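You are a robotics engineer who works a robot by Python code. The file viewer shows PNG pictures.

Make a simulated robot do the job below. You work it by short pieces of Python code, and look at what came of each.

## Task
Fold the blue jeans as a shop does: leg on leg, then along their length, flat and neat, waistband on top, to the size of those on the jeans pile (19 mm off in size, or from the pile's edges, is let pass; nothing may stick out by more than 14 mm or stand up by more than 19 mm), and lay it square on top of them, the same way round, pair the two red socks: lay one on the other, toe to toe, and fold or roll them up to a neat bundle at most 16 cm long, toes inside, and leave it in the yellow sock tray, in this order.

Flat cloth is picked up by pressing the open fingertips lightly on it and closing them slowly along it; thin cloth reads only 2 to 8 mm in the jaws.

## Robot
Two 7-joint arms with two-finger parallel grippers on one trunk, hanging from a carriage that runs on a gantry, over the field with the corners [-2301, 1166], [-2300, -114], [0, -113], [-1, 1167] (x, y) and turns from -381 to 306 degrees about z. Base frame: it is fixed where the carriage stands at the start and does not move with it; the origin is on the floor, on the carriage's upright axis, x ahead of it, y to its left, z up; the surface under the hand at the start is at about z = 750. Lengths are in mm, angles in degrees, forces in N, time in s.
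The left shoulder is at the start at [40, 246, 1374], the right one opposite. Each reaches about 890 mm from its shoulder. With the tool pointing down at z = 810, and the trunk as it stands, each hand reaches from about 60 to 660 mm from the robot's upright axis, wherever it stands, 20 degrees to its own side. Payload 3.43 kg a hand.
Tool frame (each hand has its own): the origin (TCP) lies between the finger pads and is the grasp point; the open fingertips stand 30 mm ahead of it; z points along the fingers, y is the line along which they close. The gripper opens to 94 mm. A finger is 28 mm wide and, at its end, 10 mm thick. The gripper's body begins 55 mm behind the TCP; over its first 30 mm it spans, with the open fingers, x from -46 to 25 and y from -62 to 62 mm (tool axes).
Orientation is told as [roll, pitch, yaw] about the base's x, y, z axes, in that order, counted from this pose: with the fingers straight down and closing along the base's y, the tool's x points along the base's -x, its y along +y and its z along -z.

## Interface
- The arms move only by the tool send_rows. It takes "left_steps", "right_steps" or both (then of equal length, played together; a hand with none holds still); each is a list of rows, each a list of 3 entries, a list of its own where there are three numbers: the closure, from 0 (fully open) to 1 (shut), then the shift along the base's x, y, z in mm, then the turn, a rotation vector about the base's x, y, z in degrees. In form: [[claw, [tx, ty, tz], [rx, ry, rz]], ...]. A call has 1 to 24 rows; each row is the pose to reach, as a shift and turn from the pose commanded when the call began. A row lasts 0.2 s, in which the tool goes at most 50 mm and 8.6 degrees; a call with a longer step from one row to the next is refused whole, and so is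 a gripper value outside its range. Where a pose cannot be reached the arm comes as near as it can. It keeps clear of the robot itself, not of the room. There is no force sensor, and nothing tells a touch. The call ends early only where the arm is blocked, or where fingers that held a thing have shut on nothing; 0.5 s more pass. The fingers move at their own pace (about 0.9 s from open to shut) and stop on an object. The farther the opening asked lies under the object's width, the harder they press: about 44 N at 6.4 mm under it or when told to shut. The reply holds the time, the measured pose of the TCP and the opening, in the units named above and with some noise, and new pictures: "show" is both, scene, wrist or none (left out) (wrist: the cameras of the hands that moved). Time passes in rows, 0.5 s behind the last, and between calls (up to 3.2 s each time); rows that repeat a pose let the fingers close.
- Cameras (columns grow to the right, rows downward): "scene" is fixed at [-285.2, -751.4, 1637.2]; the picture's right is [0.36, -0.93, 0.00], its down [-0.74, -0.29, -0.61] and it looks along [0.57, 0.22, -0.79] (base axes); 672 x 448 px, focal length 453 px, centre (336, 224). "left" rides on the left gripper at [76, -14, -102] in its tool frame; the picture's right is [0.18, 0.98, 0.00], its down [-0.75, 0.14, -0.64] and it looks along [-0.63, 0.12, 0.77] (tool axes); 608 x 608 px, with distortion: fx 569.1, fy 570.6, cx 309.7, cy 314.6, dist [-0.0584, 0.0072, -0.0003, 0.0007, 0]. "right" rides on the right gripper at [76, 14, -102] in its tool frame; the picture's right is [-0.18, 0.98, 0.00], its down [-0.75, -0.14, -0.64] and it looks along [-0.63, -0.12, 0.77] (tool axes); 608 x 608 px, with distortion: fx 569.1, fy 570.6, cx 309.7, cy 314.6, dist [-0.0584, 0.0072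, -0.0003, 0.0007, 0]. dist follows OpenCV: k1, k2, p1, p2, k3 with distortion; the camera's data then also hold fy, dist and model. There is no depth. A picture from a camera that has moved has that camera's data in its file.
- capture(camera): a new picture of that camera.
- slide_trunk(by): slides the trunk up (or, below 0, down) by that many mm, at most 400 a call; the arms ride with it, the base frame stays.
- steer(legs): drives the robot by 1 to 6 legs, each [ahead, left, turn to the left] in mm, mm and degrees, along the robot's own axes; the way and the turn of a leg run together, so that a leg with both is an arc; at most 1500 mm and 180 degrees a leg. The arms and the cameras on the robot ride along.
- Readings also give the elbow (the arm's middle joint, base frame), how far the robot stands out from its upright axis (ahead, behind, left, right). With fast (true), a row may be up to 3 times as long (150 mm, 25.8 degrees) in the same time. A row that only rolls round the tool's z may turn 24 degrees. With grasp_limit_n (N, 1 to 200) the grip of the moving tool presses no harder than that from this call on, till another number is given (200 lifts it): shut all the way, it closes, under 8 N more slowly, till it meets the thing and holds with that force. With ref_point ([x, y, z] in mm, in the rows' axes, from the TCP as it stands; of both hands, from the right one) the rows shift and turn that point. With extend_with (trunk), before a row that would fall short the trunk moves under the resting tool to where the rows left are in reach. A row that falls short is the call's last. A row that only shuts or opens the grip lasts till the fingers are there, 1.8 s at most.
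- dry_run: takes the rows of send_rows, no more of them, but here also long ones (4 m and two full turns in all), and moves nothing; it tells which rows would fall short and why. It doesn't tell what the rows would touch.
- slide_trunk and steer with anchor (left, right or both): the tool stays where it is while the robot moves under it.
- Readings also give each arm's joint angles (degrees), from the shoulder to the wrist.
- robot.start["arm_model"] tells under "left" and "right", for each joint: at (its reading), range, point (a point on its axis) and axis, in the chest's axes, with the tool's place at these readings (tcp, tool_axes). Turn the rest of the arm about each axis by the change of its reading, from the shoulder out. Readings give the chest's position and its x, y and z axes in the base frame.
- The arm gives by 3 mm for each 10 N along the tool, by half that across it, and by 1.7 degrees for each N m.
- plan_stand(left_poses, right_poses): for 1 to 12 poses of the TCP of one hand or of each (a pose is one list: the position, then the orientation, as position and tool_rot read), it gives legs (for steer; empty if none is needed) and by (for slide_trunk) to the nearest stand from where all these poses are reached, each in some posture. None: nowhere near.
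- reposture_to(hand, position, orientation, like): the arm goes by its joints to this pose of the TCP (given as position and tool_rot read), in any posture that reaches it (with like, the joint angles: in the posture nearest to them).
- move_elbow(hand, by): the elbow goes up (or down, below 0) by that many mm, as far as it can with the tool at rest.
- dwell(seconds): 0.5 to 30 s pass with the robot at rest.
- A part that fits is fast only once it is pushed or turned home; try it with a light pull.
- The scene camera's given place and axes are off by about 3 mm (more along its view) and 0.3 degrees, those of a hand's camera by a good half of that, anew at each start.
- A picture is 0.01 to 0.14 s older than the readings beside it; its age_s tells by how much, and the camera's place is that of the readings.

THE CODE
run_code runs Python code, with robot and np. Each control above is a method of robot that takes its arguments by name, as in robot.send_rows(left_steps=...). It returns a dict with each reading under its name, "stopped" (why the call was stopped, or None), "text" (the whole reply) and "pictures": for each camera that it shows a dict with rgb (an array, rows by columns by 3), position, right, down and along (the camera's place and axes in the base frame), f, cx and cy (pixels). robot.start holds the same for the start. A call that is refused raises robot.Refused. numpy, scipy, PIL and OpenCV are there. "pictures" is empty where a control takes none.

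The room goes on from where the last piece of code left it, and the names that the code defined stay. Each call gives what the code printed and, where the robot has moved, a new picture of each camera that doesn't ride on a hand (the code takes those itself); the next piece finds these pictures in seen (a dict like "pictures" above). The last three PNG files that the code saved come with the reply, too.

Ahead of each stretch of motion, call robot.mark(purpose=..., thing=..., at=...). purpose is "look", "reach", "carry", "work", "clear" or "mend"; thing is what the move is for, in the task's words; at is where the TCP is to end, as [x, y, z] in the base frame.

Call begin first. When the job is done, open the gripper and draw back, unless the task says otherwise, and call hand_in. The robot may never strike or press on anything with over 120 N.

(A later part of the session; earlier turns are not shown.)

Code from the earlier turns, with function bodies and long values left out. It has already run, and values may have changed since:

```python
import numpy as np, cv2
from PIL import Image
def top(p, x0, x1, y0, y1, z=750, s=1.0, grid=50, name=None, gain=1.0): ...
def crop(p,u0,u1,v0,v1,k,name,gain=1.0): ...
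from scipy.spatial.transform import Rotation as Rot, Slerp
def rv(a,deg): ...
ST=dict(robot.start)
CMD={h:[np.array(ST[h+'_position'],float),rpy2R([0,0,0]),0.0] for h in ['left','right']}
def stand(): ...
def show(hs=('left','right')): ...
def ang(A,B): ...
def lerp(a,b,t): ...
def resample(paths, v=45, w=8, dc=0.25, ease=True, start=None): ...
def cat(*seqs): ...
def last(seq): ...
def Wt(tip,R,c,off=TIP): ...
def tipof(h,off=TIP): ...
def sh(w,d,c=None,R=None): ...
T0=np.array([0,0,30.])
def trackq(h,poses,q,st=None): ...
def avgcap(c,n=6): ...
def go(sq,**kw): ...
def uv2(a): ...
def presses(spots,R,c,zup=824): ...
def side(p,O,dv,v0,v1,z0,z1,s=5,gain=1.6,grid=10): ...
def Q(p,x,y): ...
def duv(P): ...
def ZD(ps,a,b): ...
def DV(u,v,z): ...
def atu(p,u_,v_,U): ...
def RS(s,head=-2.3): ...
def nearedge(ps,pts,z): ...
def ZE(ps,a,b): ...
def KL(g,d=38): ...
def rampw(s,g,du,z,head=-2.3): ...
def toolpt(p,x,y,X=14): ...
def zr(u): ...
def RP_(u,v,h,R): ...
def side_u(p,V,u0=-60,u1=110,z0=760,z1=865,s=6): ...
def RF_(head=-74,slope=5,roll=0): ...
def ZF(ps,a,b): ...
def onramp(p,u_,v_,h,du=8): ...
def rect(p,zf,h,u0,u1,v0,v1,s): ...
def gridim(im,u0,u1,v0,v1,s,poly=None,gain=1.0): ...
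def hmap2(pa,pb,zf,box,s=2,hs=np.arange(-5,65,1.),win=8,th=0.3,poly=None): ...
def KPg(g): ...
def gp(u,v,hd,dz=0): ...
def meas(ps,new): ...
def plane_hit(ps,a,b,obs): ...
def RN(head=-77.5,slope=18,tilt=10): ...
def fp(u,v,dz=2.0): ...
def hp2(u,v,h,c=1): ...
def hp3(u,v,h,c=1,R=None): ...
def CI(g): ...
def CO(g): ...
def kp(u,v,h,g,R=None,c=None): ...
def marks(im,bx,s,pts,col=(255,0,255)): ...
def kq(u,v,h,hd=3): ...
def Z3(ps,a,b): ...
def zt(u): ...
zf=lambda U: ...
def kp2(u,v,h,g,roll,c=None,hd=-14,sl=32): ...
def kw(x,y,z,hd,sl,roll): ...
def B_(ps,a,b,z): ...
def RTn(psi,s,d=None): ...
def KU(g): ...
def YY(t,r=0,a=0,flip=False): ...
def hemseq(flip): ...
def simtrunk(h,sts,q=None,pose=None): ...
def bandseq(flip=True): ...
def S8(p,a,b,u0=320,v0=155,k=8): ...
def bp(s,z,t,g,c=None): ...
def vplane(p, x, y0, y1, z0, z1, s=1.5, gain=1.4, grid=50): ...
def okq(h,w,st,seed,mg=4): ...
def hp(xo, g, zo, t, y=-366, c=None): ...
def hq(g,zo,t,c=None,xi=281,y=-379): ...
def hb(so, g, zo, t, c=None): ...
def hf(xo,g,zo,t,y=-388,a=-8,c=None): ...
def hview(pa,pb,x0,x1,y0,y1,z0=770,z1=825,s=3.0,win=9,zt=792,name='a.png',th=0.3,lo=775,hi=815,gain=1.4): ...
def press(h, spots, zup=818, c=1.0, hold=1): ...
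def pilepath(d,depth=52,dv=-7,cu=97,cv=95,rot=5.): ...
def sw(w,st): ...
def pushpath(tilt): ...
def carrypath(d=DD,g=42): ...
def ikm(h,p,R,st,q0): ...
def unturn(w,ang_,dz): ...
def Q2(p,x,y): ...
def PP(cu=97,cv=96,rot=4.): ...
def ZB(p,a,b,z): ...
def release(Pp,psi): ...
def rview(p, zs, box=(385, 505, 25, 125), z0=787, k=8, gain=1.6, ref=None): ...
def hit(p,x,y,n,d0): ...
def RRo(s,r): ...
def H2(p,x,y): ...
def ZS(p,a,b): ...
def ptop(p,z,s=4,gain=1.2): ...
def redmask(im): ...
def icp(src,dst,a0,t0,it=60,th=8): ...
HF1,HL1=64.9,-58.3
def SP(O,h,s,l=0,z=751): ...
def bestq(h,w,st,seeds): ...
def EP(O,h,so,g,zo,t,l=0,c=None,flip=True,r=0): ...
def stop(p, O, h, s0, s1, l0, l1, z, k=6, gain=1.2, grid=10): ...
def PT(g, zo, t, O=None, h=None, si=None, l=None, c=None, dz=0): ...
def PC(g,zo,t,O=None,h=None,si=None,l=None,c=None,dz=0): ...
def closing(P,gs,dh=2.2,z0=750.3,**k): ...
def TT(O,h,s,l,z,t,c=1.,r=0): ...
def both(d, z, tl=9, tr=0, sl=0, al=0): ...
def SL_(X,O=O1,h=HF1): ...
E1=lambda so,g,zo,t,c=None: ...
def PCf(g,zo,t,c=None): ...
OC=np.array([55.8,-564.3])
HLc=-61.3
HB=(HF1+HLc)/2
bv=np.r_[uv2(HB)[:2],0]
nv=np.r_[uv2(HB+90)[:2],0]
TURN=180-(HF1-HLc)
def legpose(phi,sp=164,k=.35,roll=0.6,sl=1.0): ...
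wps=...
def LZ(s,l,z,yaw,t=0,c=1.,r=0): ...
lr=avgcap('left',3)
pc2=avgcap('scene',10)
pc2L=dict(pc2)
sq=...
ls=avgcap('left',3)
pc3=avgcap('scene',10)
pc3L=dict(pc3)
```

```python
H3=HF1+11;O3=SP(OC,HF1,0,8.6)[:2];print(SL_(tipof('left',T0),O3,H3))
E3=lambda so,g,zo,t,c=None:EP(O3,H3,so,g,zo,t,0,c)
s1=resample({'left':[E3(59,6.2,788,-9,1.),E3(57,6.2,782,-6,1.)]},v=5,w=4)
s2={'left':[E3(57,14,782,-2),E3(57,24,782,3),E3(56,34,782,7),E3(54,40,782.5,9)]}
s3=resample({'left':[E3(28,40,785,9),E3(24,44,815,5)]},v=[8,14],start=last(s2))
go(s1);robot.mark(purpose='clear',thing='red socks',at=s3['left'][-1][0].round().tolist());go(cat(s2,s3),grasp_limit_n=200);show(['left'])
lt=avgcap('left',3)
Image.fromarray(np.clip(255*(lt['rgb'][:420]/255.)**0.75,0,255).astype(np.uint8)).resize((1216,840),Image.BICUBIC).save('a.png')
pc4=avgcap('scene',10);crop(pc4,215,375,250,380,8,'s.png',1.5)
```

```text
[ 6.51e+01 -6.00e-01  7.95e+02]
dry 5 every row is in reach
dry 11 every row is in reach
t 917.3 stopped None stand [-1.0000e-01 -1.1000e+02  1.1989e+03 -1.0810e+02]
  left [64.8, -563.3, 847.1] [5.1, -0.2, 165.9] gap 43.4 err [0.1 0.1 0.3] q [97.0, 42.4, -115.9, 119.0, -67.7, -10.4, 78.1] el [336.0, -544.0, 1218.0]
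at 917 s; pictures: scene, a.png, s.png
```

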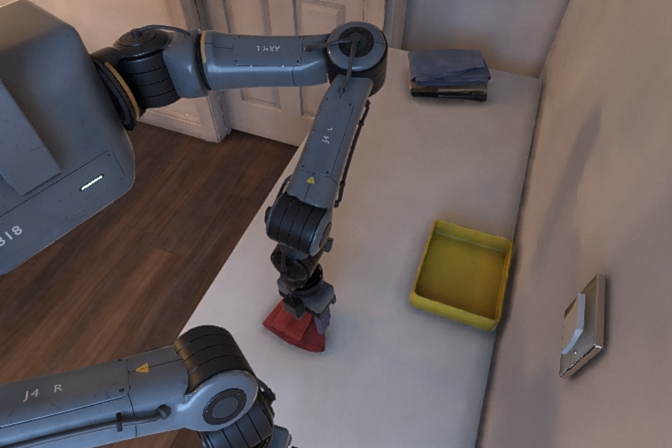

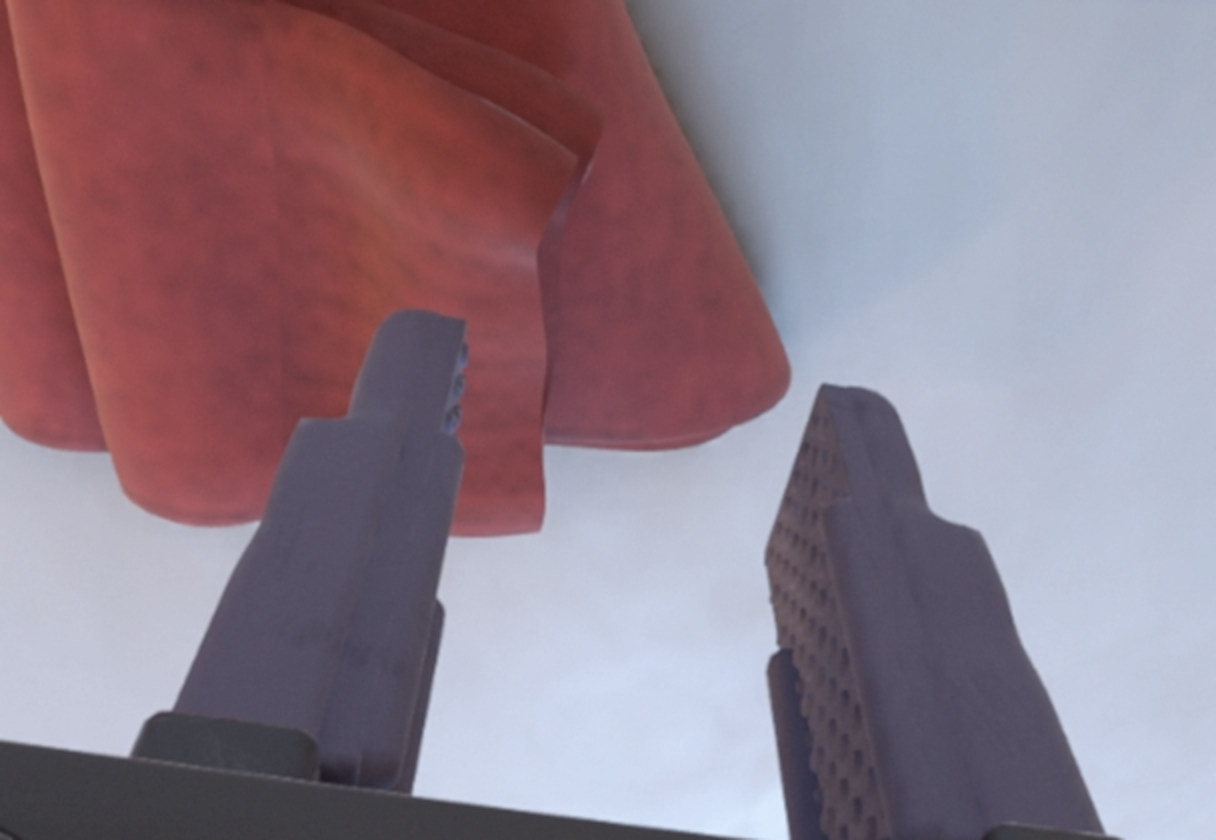

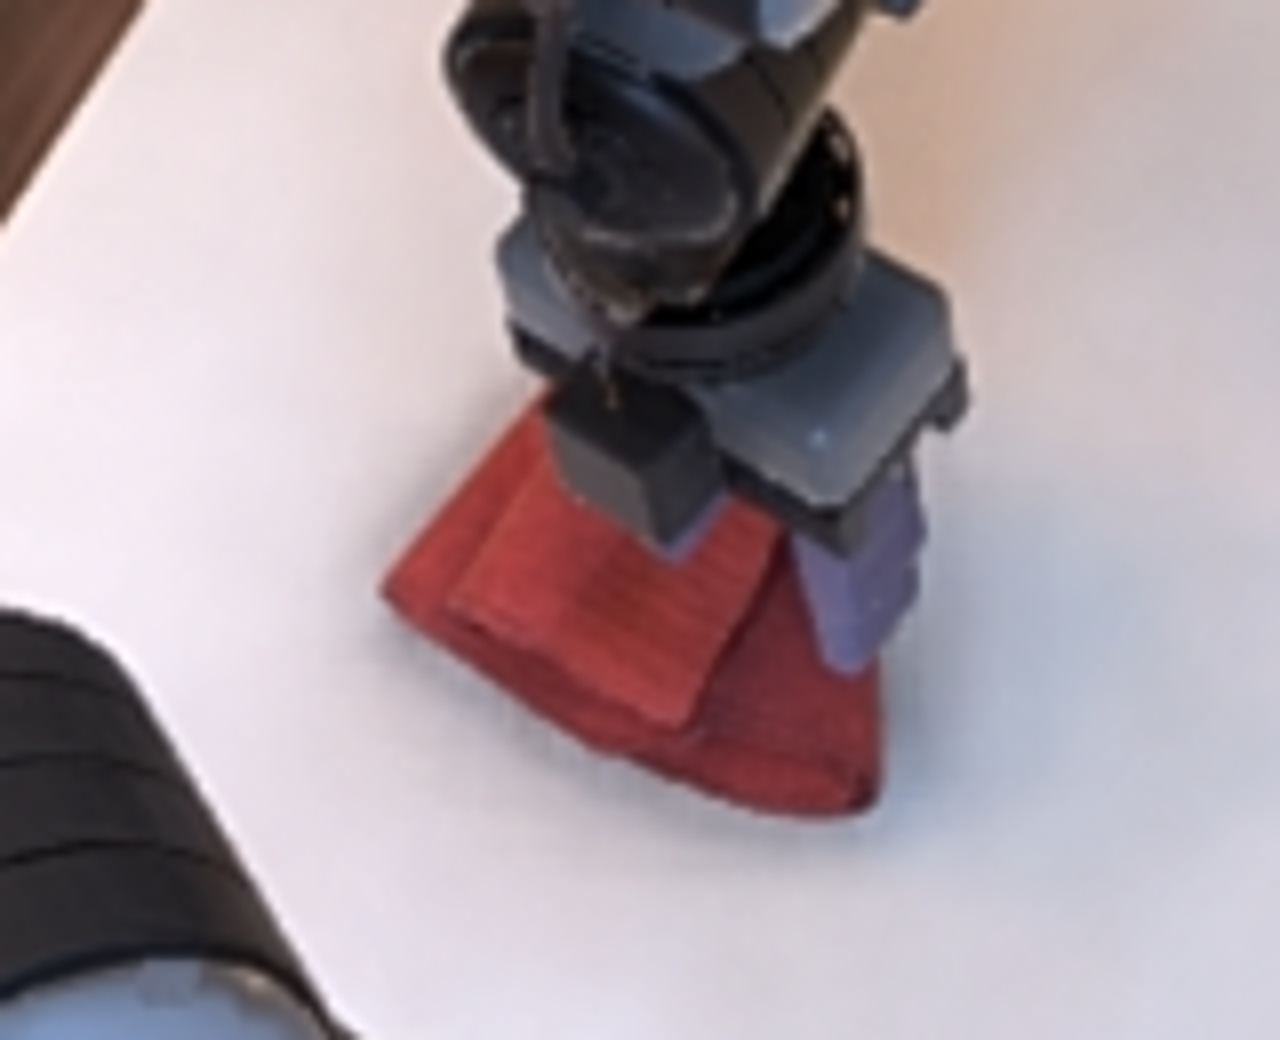

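```python
robot.mark(purpose='reach',thing='sock bundle',at=SP(O3,H3,45,0,875).round().tolist())
hv=Wt(SP(O3,H3,62,-2,850),YY(0,0,H3-90,True),0,T0)
mid=lerp(CMD['left'],hv,0.5);mid[0][2]+=8
go(resample({'left':[mid,hv]},v=25,w=8.4));show(['left'])
lu=avgcap('left',4)
Image.fromarray(np.clip(255*(lu['rgb'][:420]/255.)**0.75,0,255).astype(np.uint8)).resize((1216,840),Image.BICUBIC).save('a.png')
pc5=avgcap('scene',12);crop(pc5,215,375,250,380,8,'s.png',1.5);pc5L=dict(pc5);pc5L['position']=pc5['position']+[10,3,0]
Image.fromarray(np.hstack([stop(pc5L,O3,H3,-70,130,-80,80,762,k=4.5,gain=1.4),stop(lu,O3,H3,-70,130,-80,80,762,k=4.5,gain=1.3)])).save('t.png')
```

```text
dry 12 every row is in reach
t 920.2 stopped None stand [-1.0000e-01 -1.1010e+02  1.1988e+03 -1.0810e+02]
  left [76.7, -507.4, 879.7] [0.0, 0.2, 76.0] gap 91.5 err [-0.1 -0.1 -0.3] q [105.7, 42.2, -120.1, 129.6, -67.7, -3.2, -2.2] el [337.0, -539.0, 1257.0]
at 920 s; pictures: scene, a.png, s.png, t.png
```

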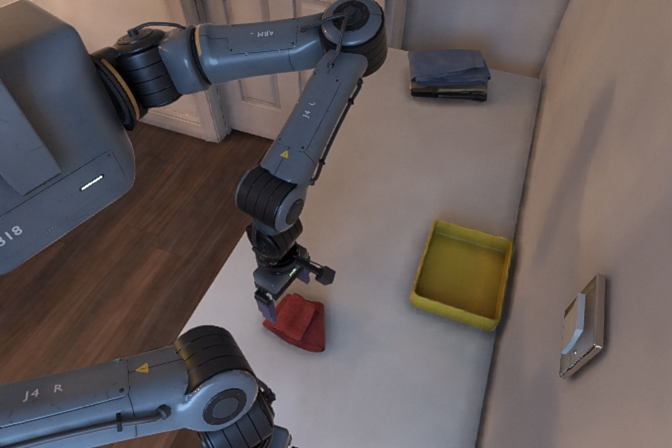

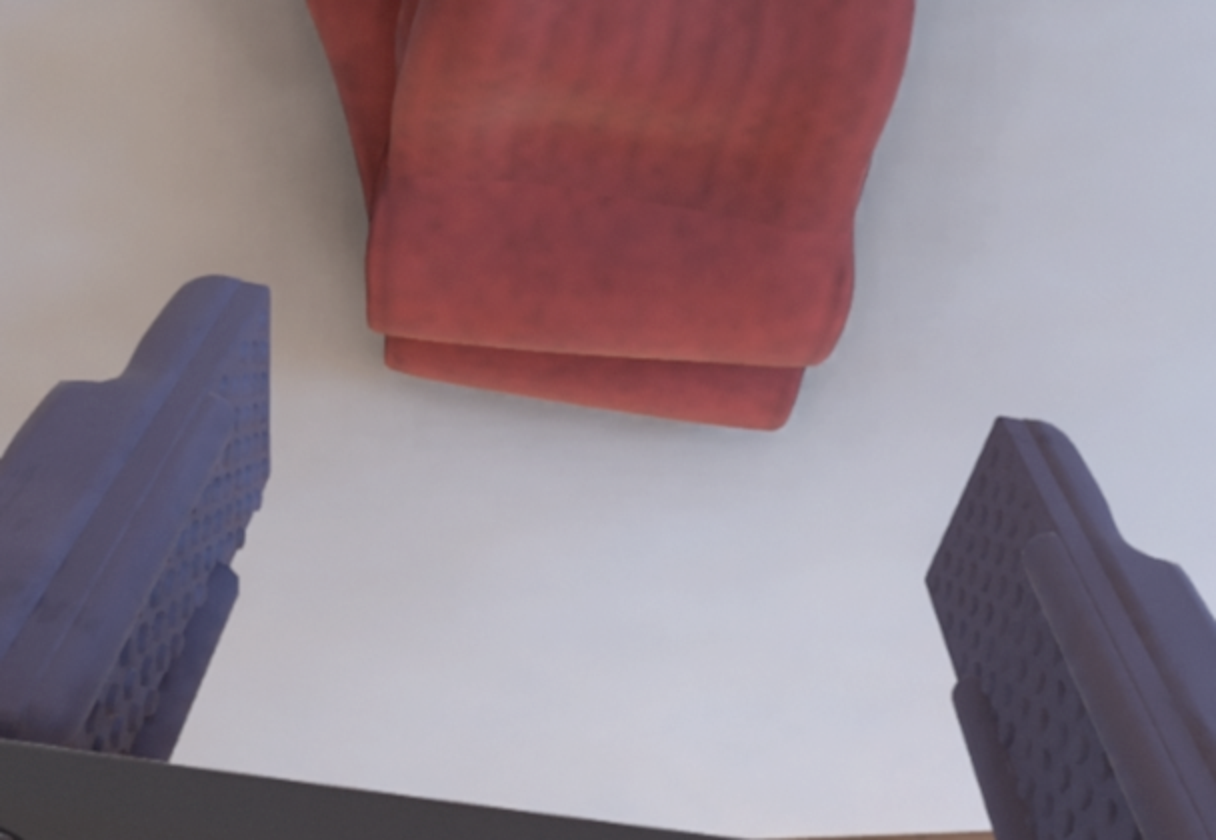

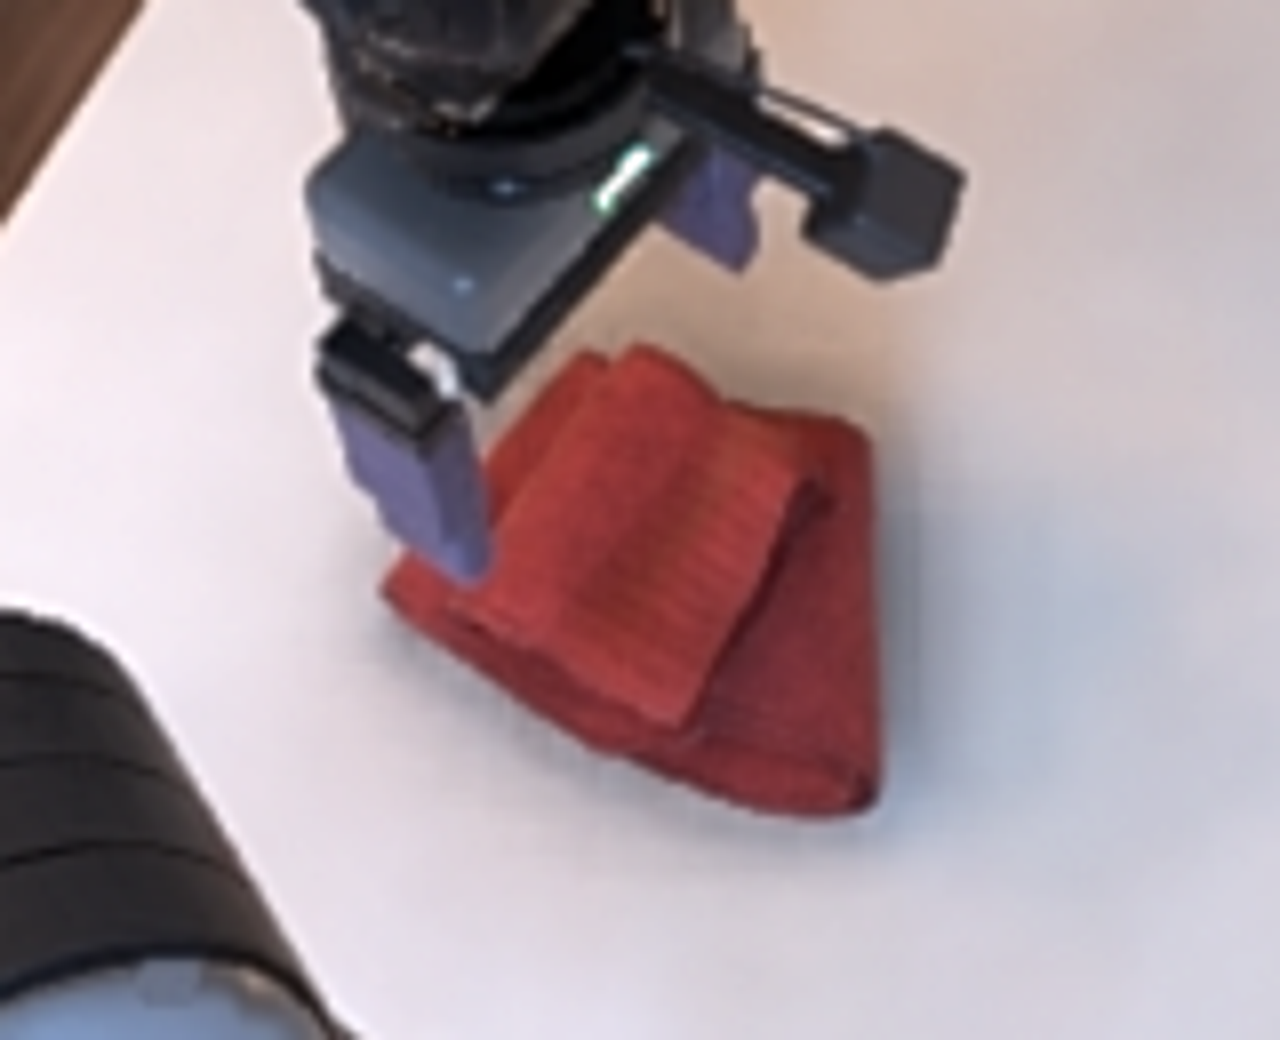

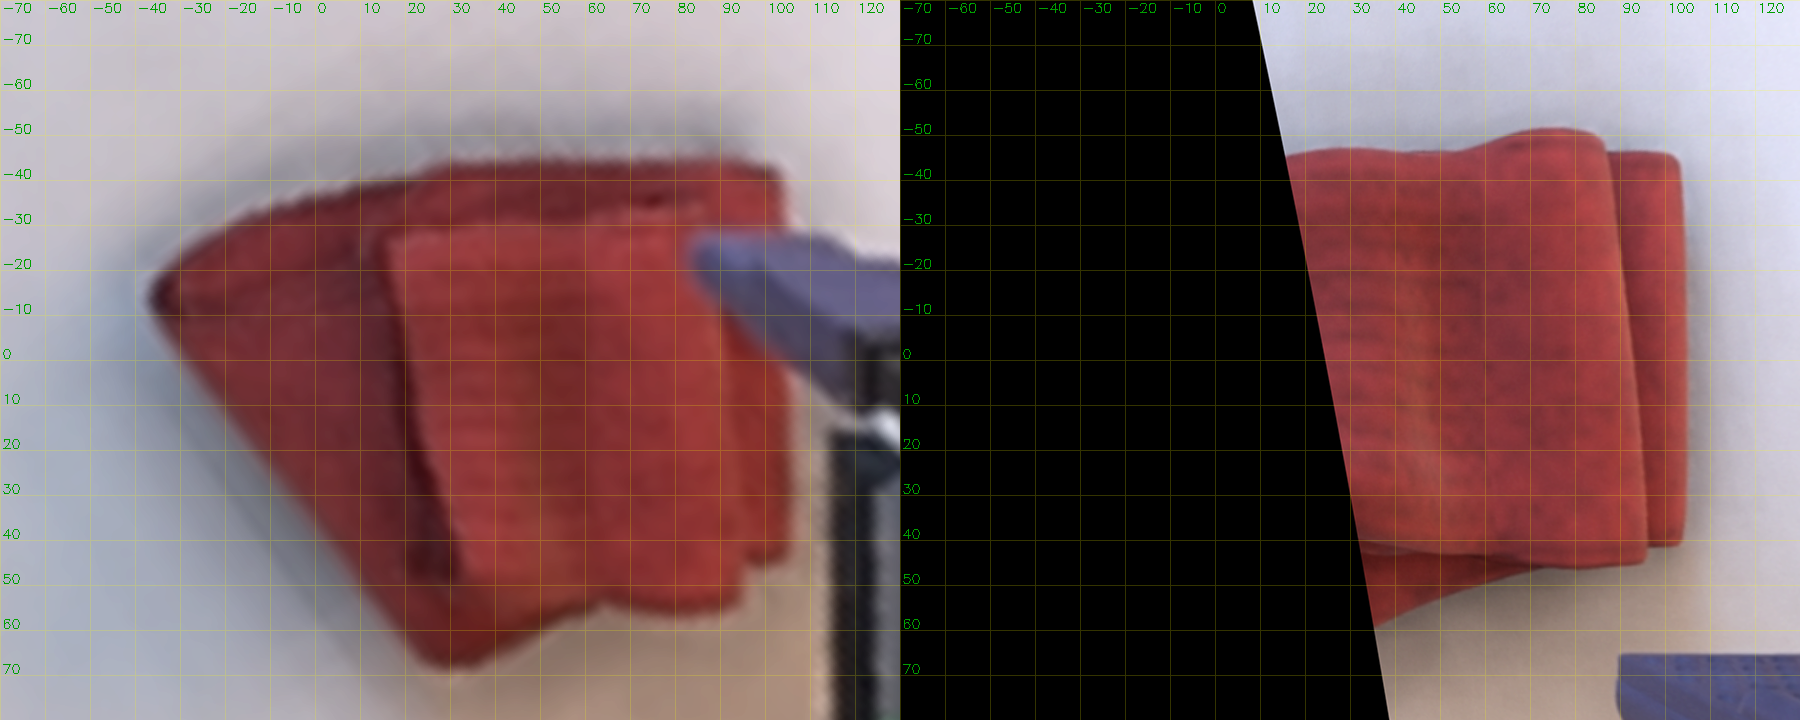

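```python
SIB=57
def PB(g,dz=0,c=None,H=17.,t=None):
    if t is None: t=np.degrees(np.arcsin(H/(g+9.2)))
    zo=750+9.2*np.sin(np.radians(t))
    return EP(O3,H3,SIB+g*np.cos(np.radians(t)),g,zo+dz,t,-1.5,c)
ws=[PB(58,45),PB(58),PB(40),PB(26)]
sq=resample({'left':ws});w_,m_,e_,qs=trackq('left',sq['left'],np.array(ST['left_joint angles']));print(round(w_,1),round(m_),qs[-1].round())
t0=top(pc5L,170,470,-940,-700,z=752,s=3,gain=1.5);t1=top(pc5L,170,470,-940,-700,z=806,s=3,gain=1.5);Image.fromarray(np.hstack([t0,t1])).save('t.png')
for h in (100,130,150,180):
    C=np.array([318.,-820]);row=[]
    for s,z,t in ((-35,880,10),(45,772,20),(60,772,0)):
        w=Wt(SP(C,h,s,0,z),YY(-t,0,h,True),1,T0);q,e,m=ikm('left',w[0],w[1],stand(),[90,50,-118,60,-60,10,100]);row.append((round(float(e),1),round(m),int(q[6])))
    print(h,row)
```

```text
0.0 6 [  85.   37. -128.  134.  -65.  -59.   97.]
100 [(0.0, 19, 39), (0.0, 25, 51), (0.0, 23, 46)]
130 [(0.0, 16, 68), (0.0, 24, 87), (0.0, 23, 78)]
150 [(0.0, 13, 87), (0.0, 19, 107), (0.0, 22, 98)]
180 [(0.0, 9, 115), (0.0, 11, 124), (0.0, 22, 123)]
at 920 s; pictures: t.png
```

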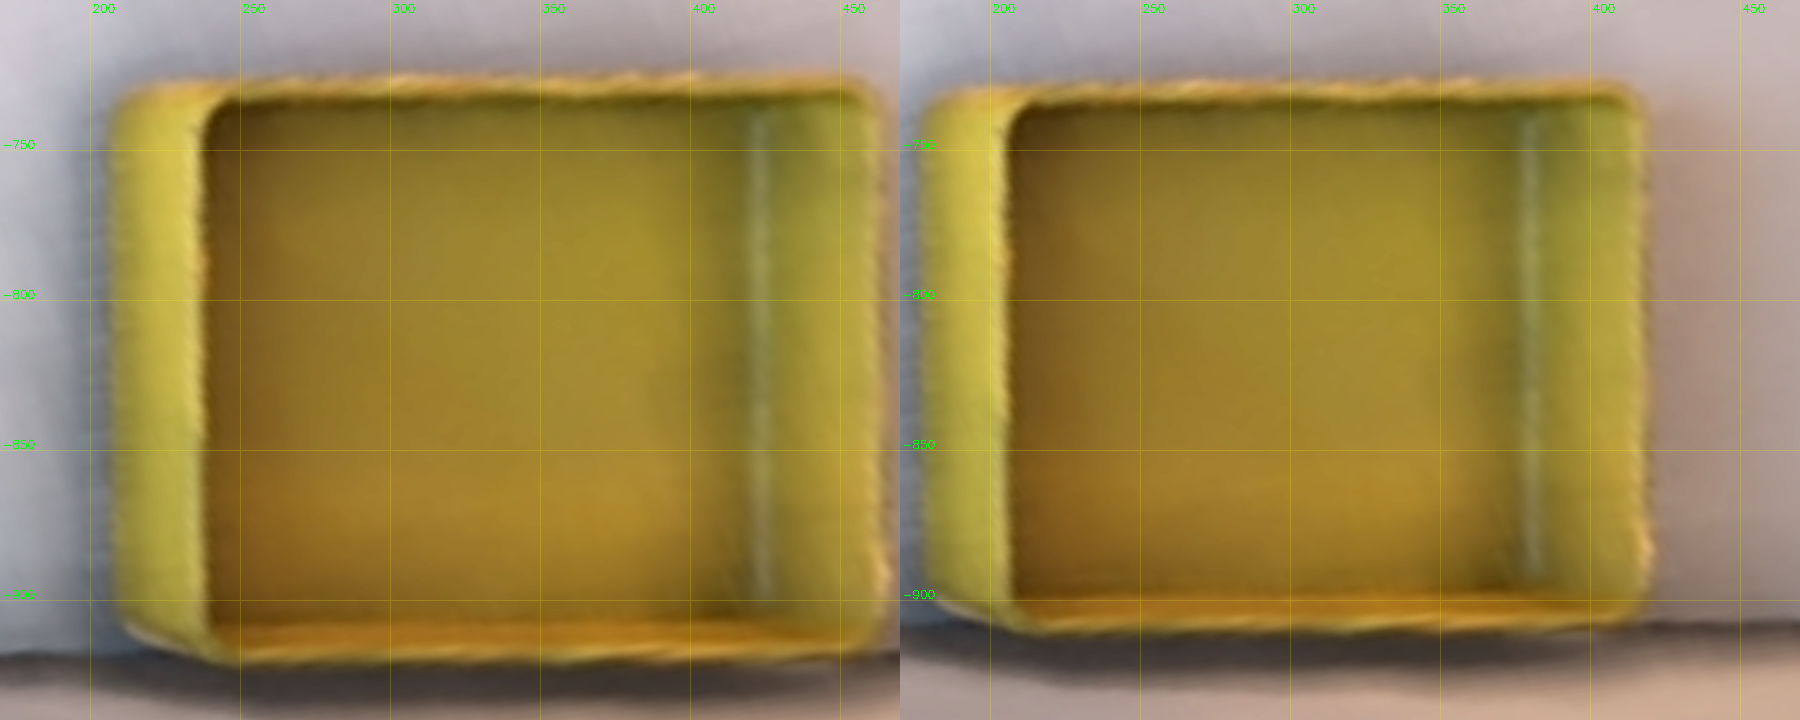

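```python
robot.mark(purpose='reach',thing='sock bundle',at=PB(26)[0].round().tolist())
s1=resample({'left':[PB(60,48),PB(58,12),PB(57)]},v=[25,14,5],w=8.4)
go(s1);show(['left']);lv=avgcap('left',2)
ws=[PB(g) for g in (52,47,42,38,34,31)]
go({'left':ws+[ws[-1]]});show(['left']);lw=avgcap('left',2)
Image.fromarray(np.hstack([np.clip(255*(p['rgb'][:420,40:600]/255.)**0.75,0,255).astype(np.uint8) for p in (lv,lw)])).resize((1904,714),Image.BICUBIC).save('a.png')
ps=avgcap('scene',8);crop(ps,215,375,250,380,8,'s.png',1.5)
```

```text
dry 17 every row is in reach
t 923.8 stopped None stand [   0.  -110.1 1198.7 -108.1]
  left [84.6, -478.1, 789.6] [14.8, 0.1, 166.1] gap 58.6 err [-0.   0.   0.9] q [88.4, 40.3, -124.1, 132.3, -63.7, -38.6, 91.0] el [326.0, -547.0, 1174.0]
dry 7 every row is in reach
t 927.3 stopped None stand [-1.0000e-01 -1.1010e+02  1.1985e+03 -1.0810e+02]
  left [82.8, -486.1, 788.7] [25.1, 0.1, 166.0] gap 31.6 err [0.3 0.3 1.1] q [85.8, 38.7, -125.7, 133.8, -64.8, -53.0, 94.6] el [318.0, -548.0, 1160.0]
at 929 s; pictures: scene, a.png, s.png
```

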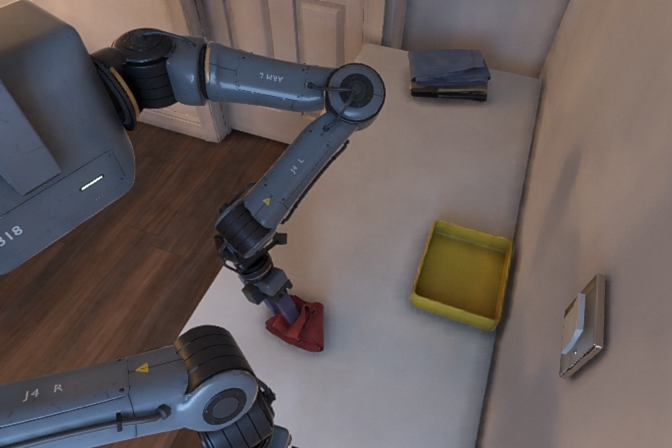

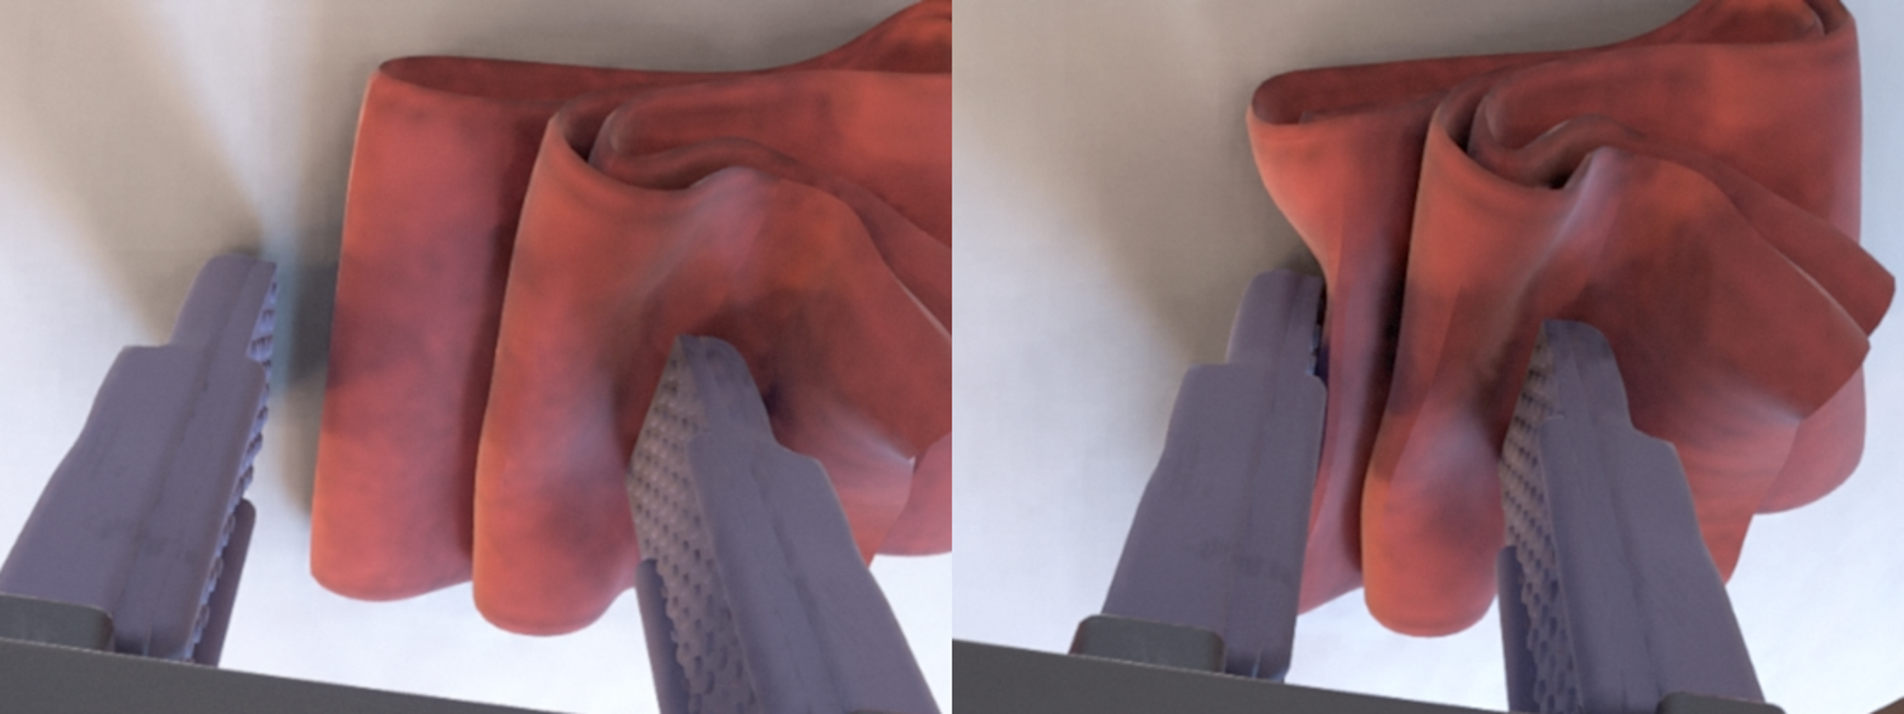

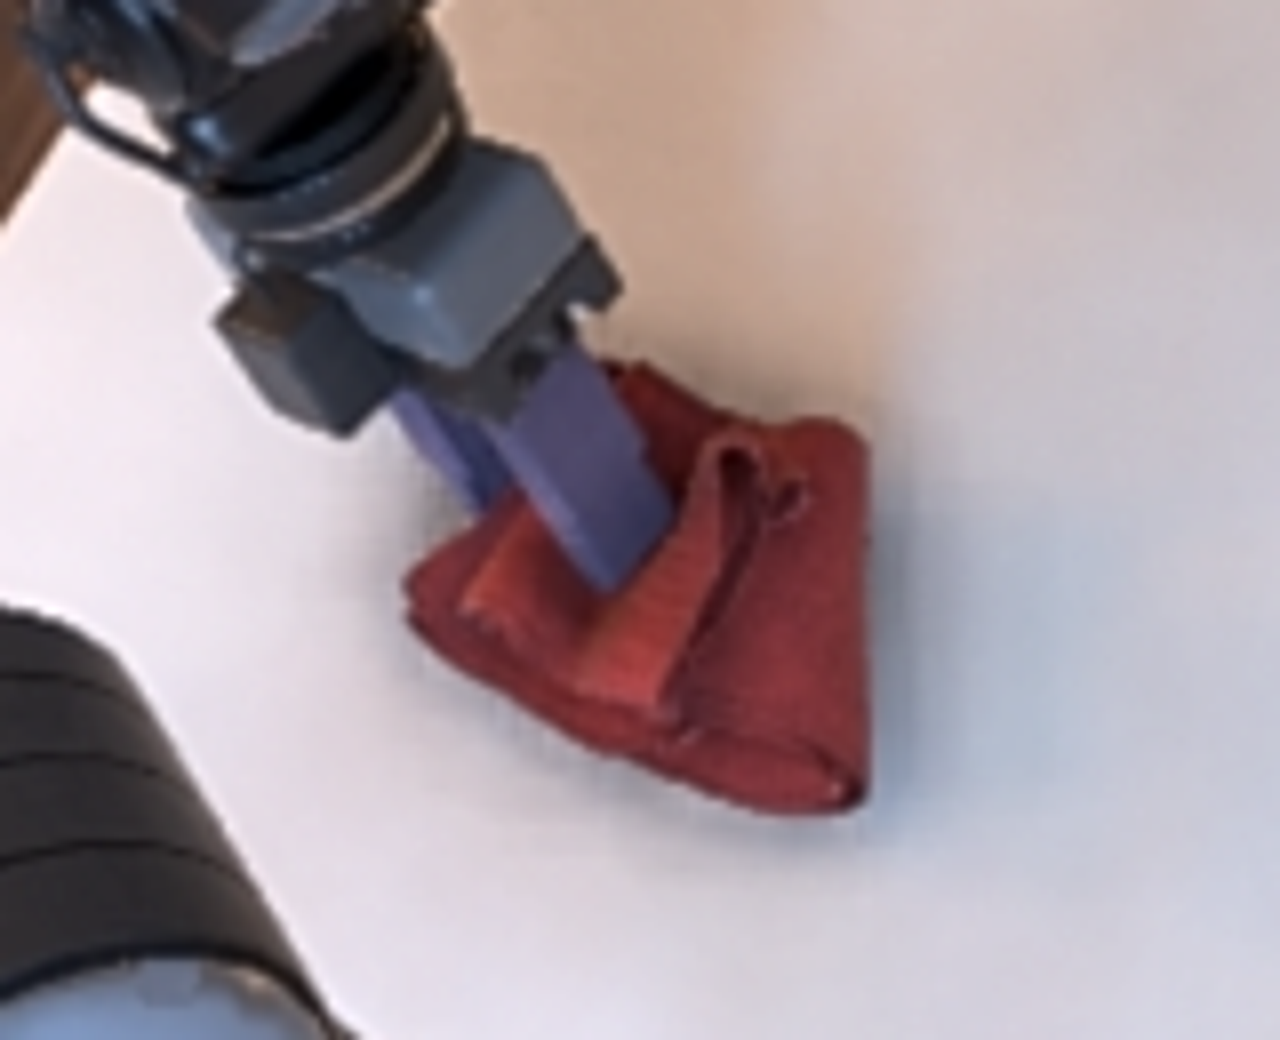

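```python
def PI(g,t,zi=767.3,c=None): return EP(O3,H3,SIB+g*np.cos(np.radians(t)),g,zi-g*np.sin(np.radians(t)),t,-1.5,c)
go({'left':[PI(26.5,27.5),PI(22,30,767)]});g_=ST['left_finger_gap']
w_=PI(18,31,767.3,1.)
go({'left':[w_,sh(w_,[0,0,1])]},grasp_limit_n=18);show(['left'])
robot.mark(purpose='carry',thing='sock bundle (to the yellow tray)',at=[270,-831,800])
P0=tipof('left',T0);e3=np.r_[uv2(H3)[:2],0]
go(resample({'left':[Wt(P0-e3*6+[0,0,34],YY(-27,0,H3,True),1,T0)]},v=9));show(['left'])
lx=avgcap('left',2)
Image.fromarray(np.clip(255*(lx['rgb'][:420]/255.)**0.75,0,255).astype(np.uint8)).resize((1216,840),Image.BICUBIC).save('a.png')
ps=avgcap('scene',8);crop(ps,215,375,250,380,8,'s.png',1.5)
rx=avgcap('right',2);Image.fromarray(rx['rgb']).save('t.png')
```

```text
dry 2 every row is in reach
dry 2 every row is in reach
t 931.5 stopped None stand [   0.  -110.3 1198.5 -108.1]
  left [82.0, -490.8, 790.7] [31.4, 0.0, 166.1] gap 13.9 err [ 0.3 -1.   1.3] q [83.9, 36.8, -126.6, 134.1, -68.0, -61.7, 99.8] el [308.0, -550.0, 1150.0]
dry 6 every row is in reach
t 934.1 stopped None stand [ 2.0000e-01 -1.1000e+02  1.1985e+03 -1.0810e+02]
  left [80.4, -498.5, 826.1] [26.8, -0.3, 166.1] gap 13.3 err [0.3 0.1 0.3] q [89.8, 39.9, -122.0, 137.5, -71.5, -49.8, 99.7] el [323.0, -549.0, 1181.0]
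at 942 s; pictures: scene, a.png, s.png, t.png
```

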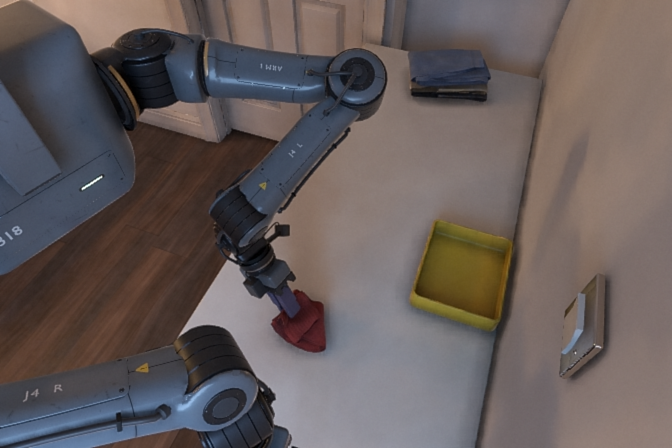

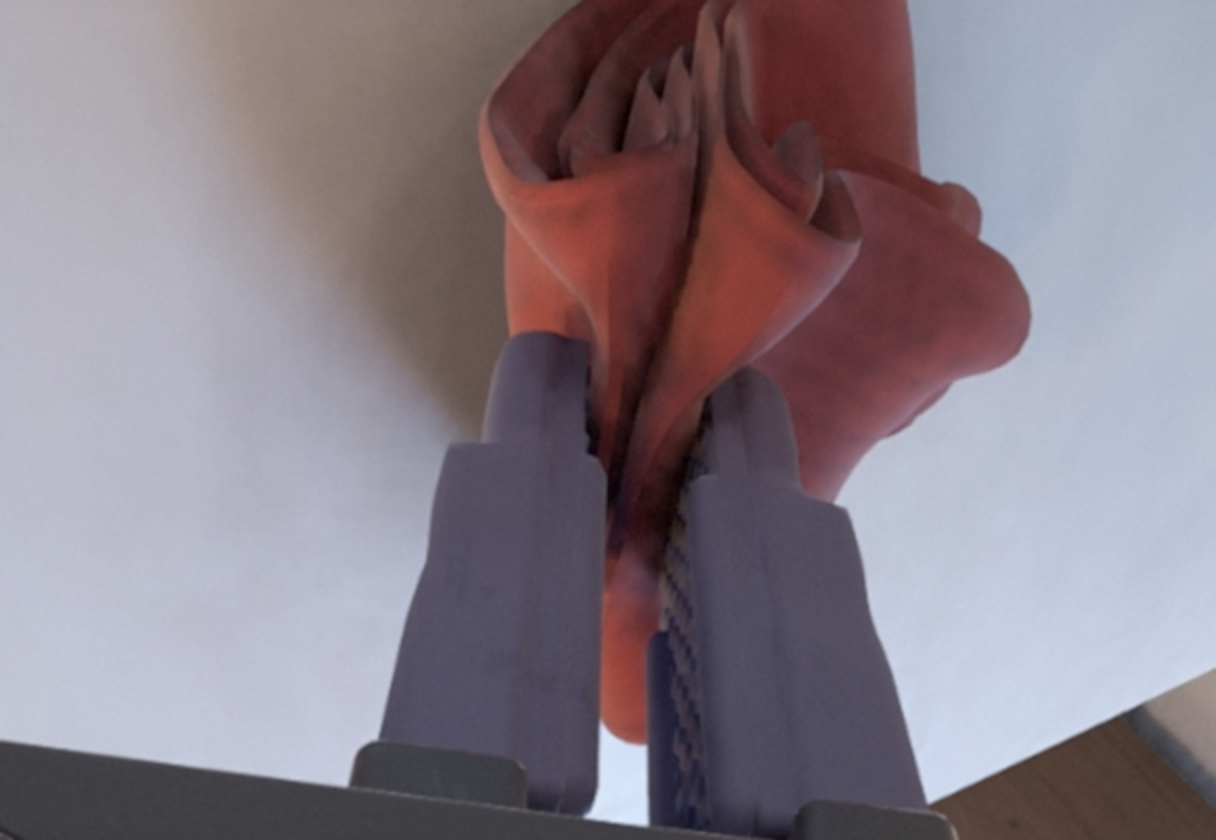

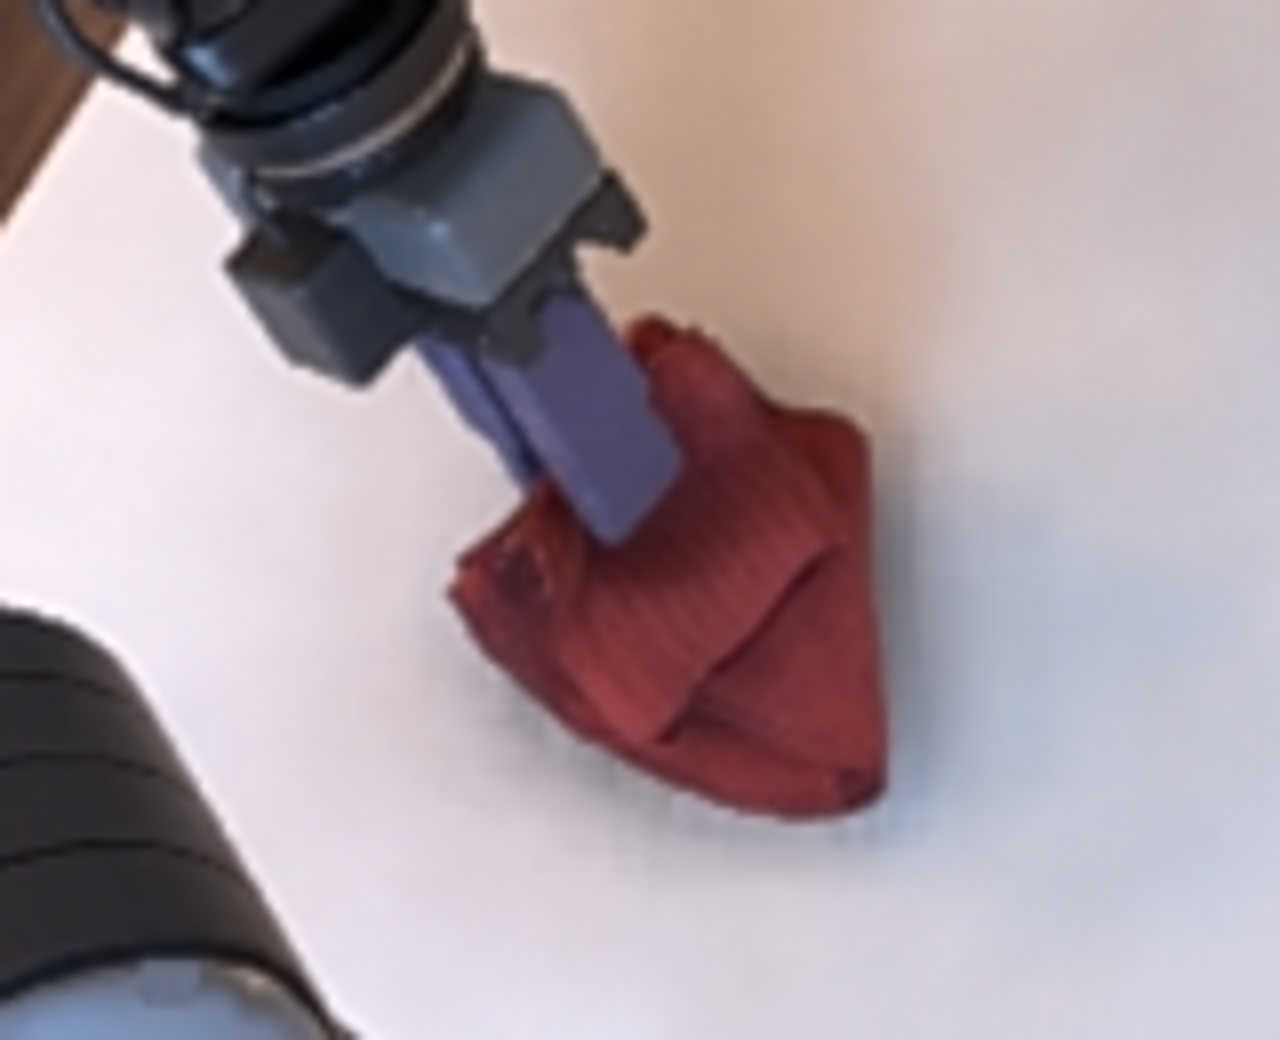

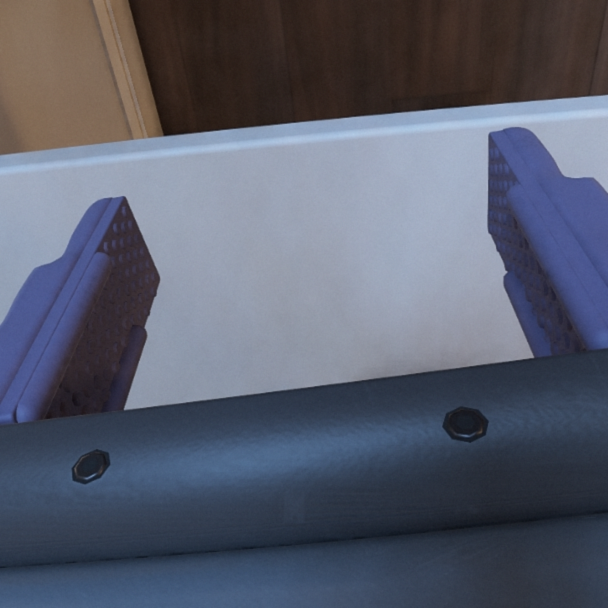

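```python
P1=tipof('left',T0);HT_=178;YT=-829
def TP(x,y,z,t,h=HT_,c=1.): return Wt((x,y,z),YY(-t,0,h,True),c,T0)
wps=[Wt(P1-e3*30+[0,0,50],YY(-22,0,H3,True),1,T0),TP(85,-560,915,16,86),TP(175,-665,935,12,122),TP(290,-785,932,10,160),TP(345,YT,915,10),TP(352,YT,878,12)]
sq=resample({'left':wps},v=[14,18,24,24,18,12],w=6)
go(sq);show(['left'])
ly=avgcap('left',2)
Image.fromarray(np.clip(255*(ly['rgb'][:420]/255.)**0.75,0,255).astype(np.uint8)).resize((1216,840),Image.BICUBIC).save('a.png')
pt0=avgcap('scene',4);crop(pt0,380,540,190,340,8,'s.png',1.5)
```

```text
dry 30 every row is in reach
t 951.9 stopped None stand [-1.0000e-01 -1.1010e+02  1.1981e+03 -1.0810e+02]
  left [345.4, -828.7, 907.7] [11.8, 0.2, -92.4] gap 13.0 err [-0.4  0.1  0.4] q [101.2, 39.8, -131.0, 47.0, -75.3, 18.2, 112.8] el [326.0, -546.0, 1232.0]
at 956 s; pictures: scene, a.png, s.png
```

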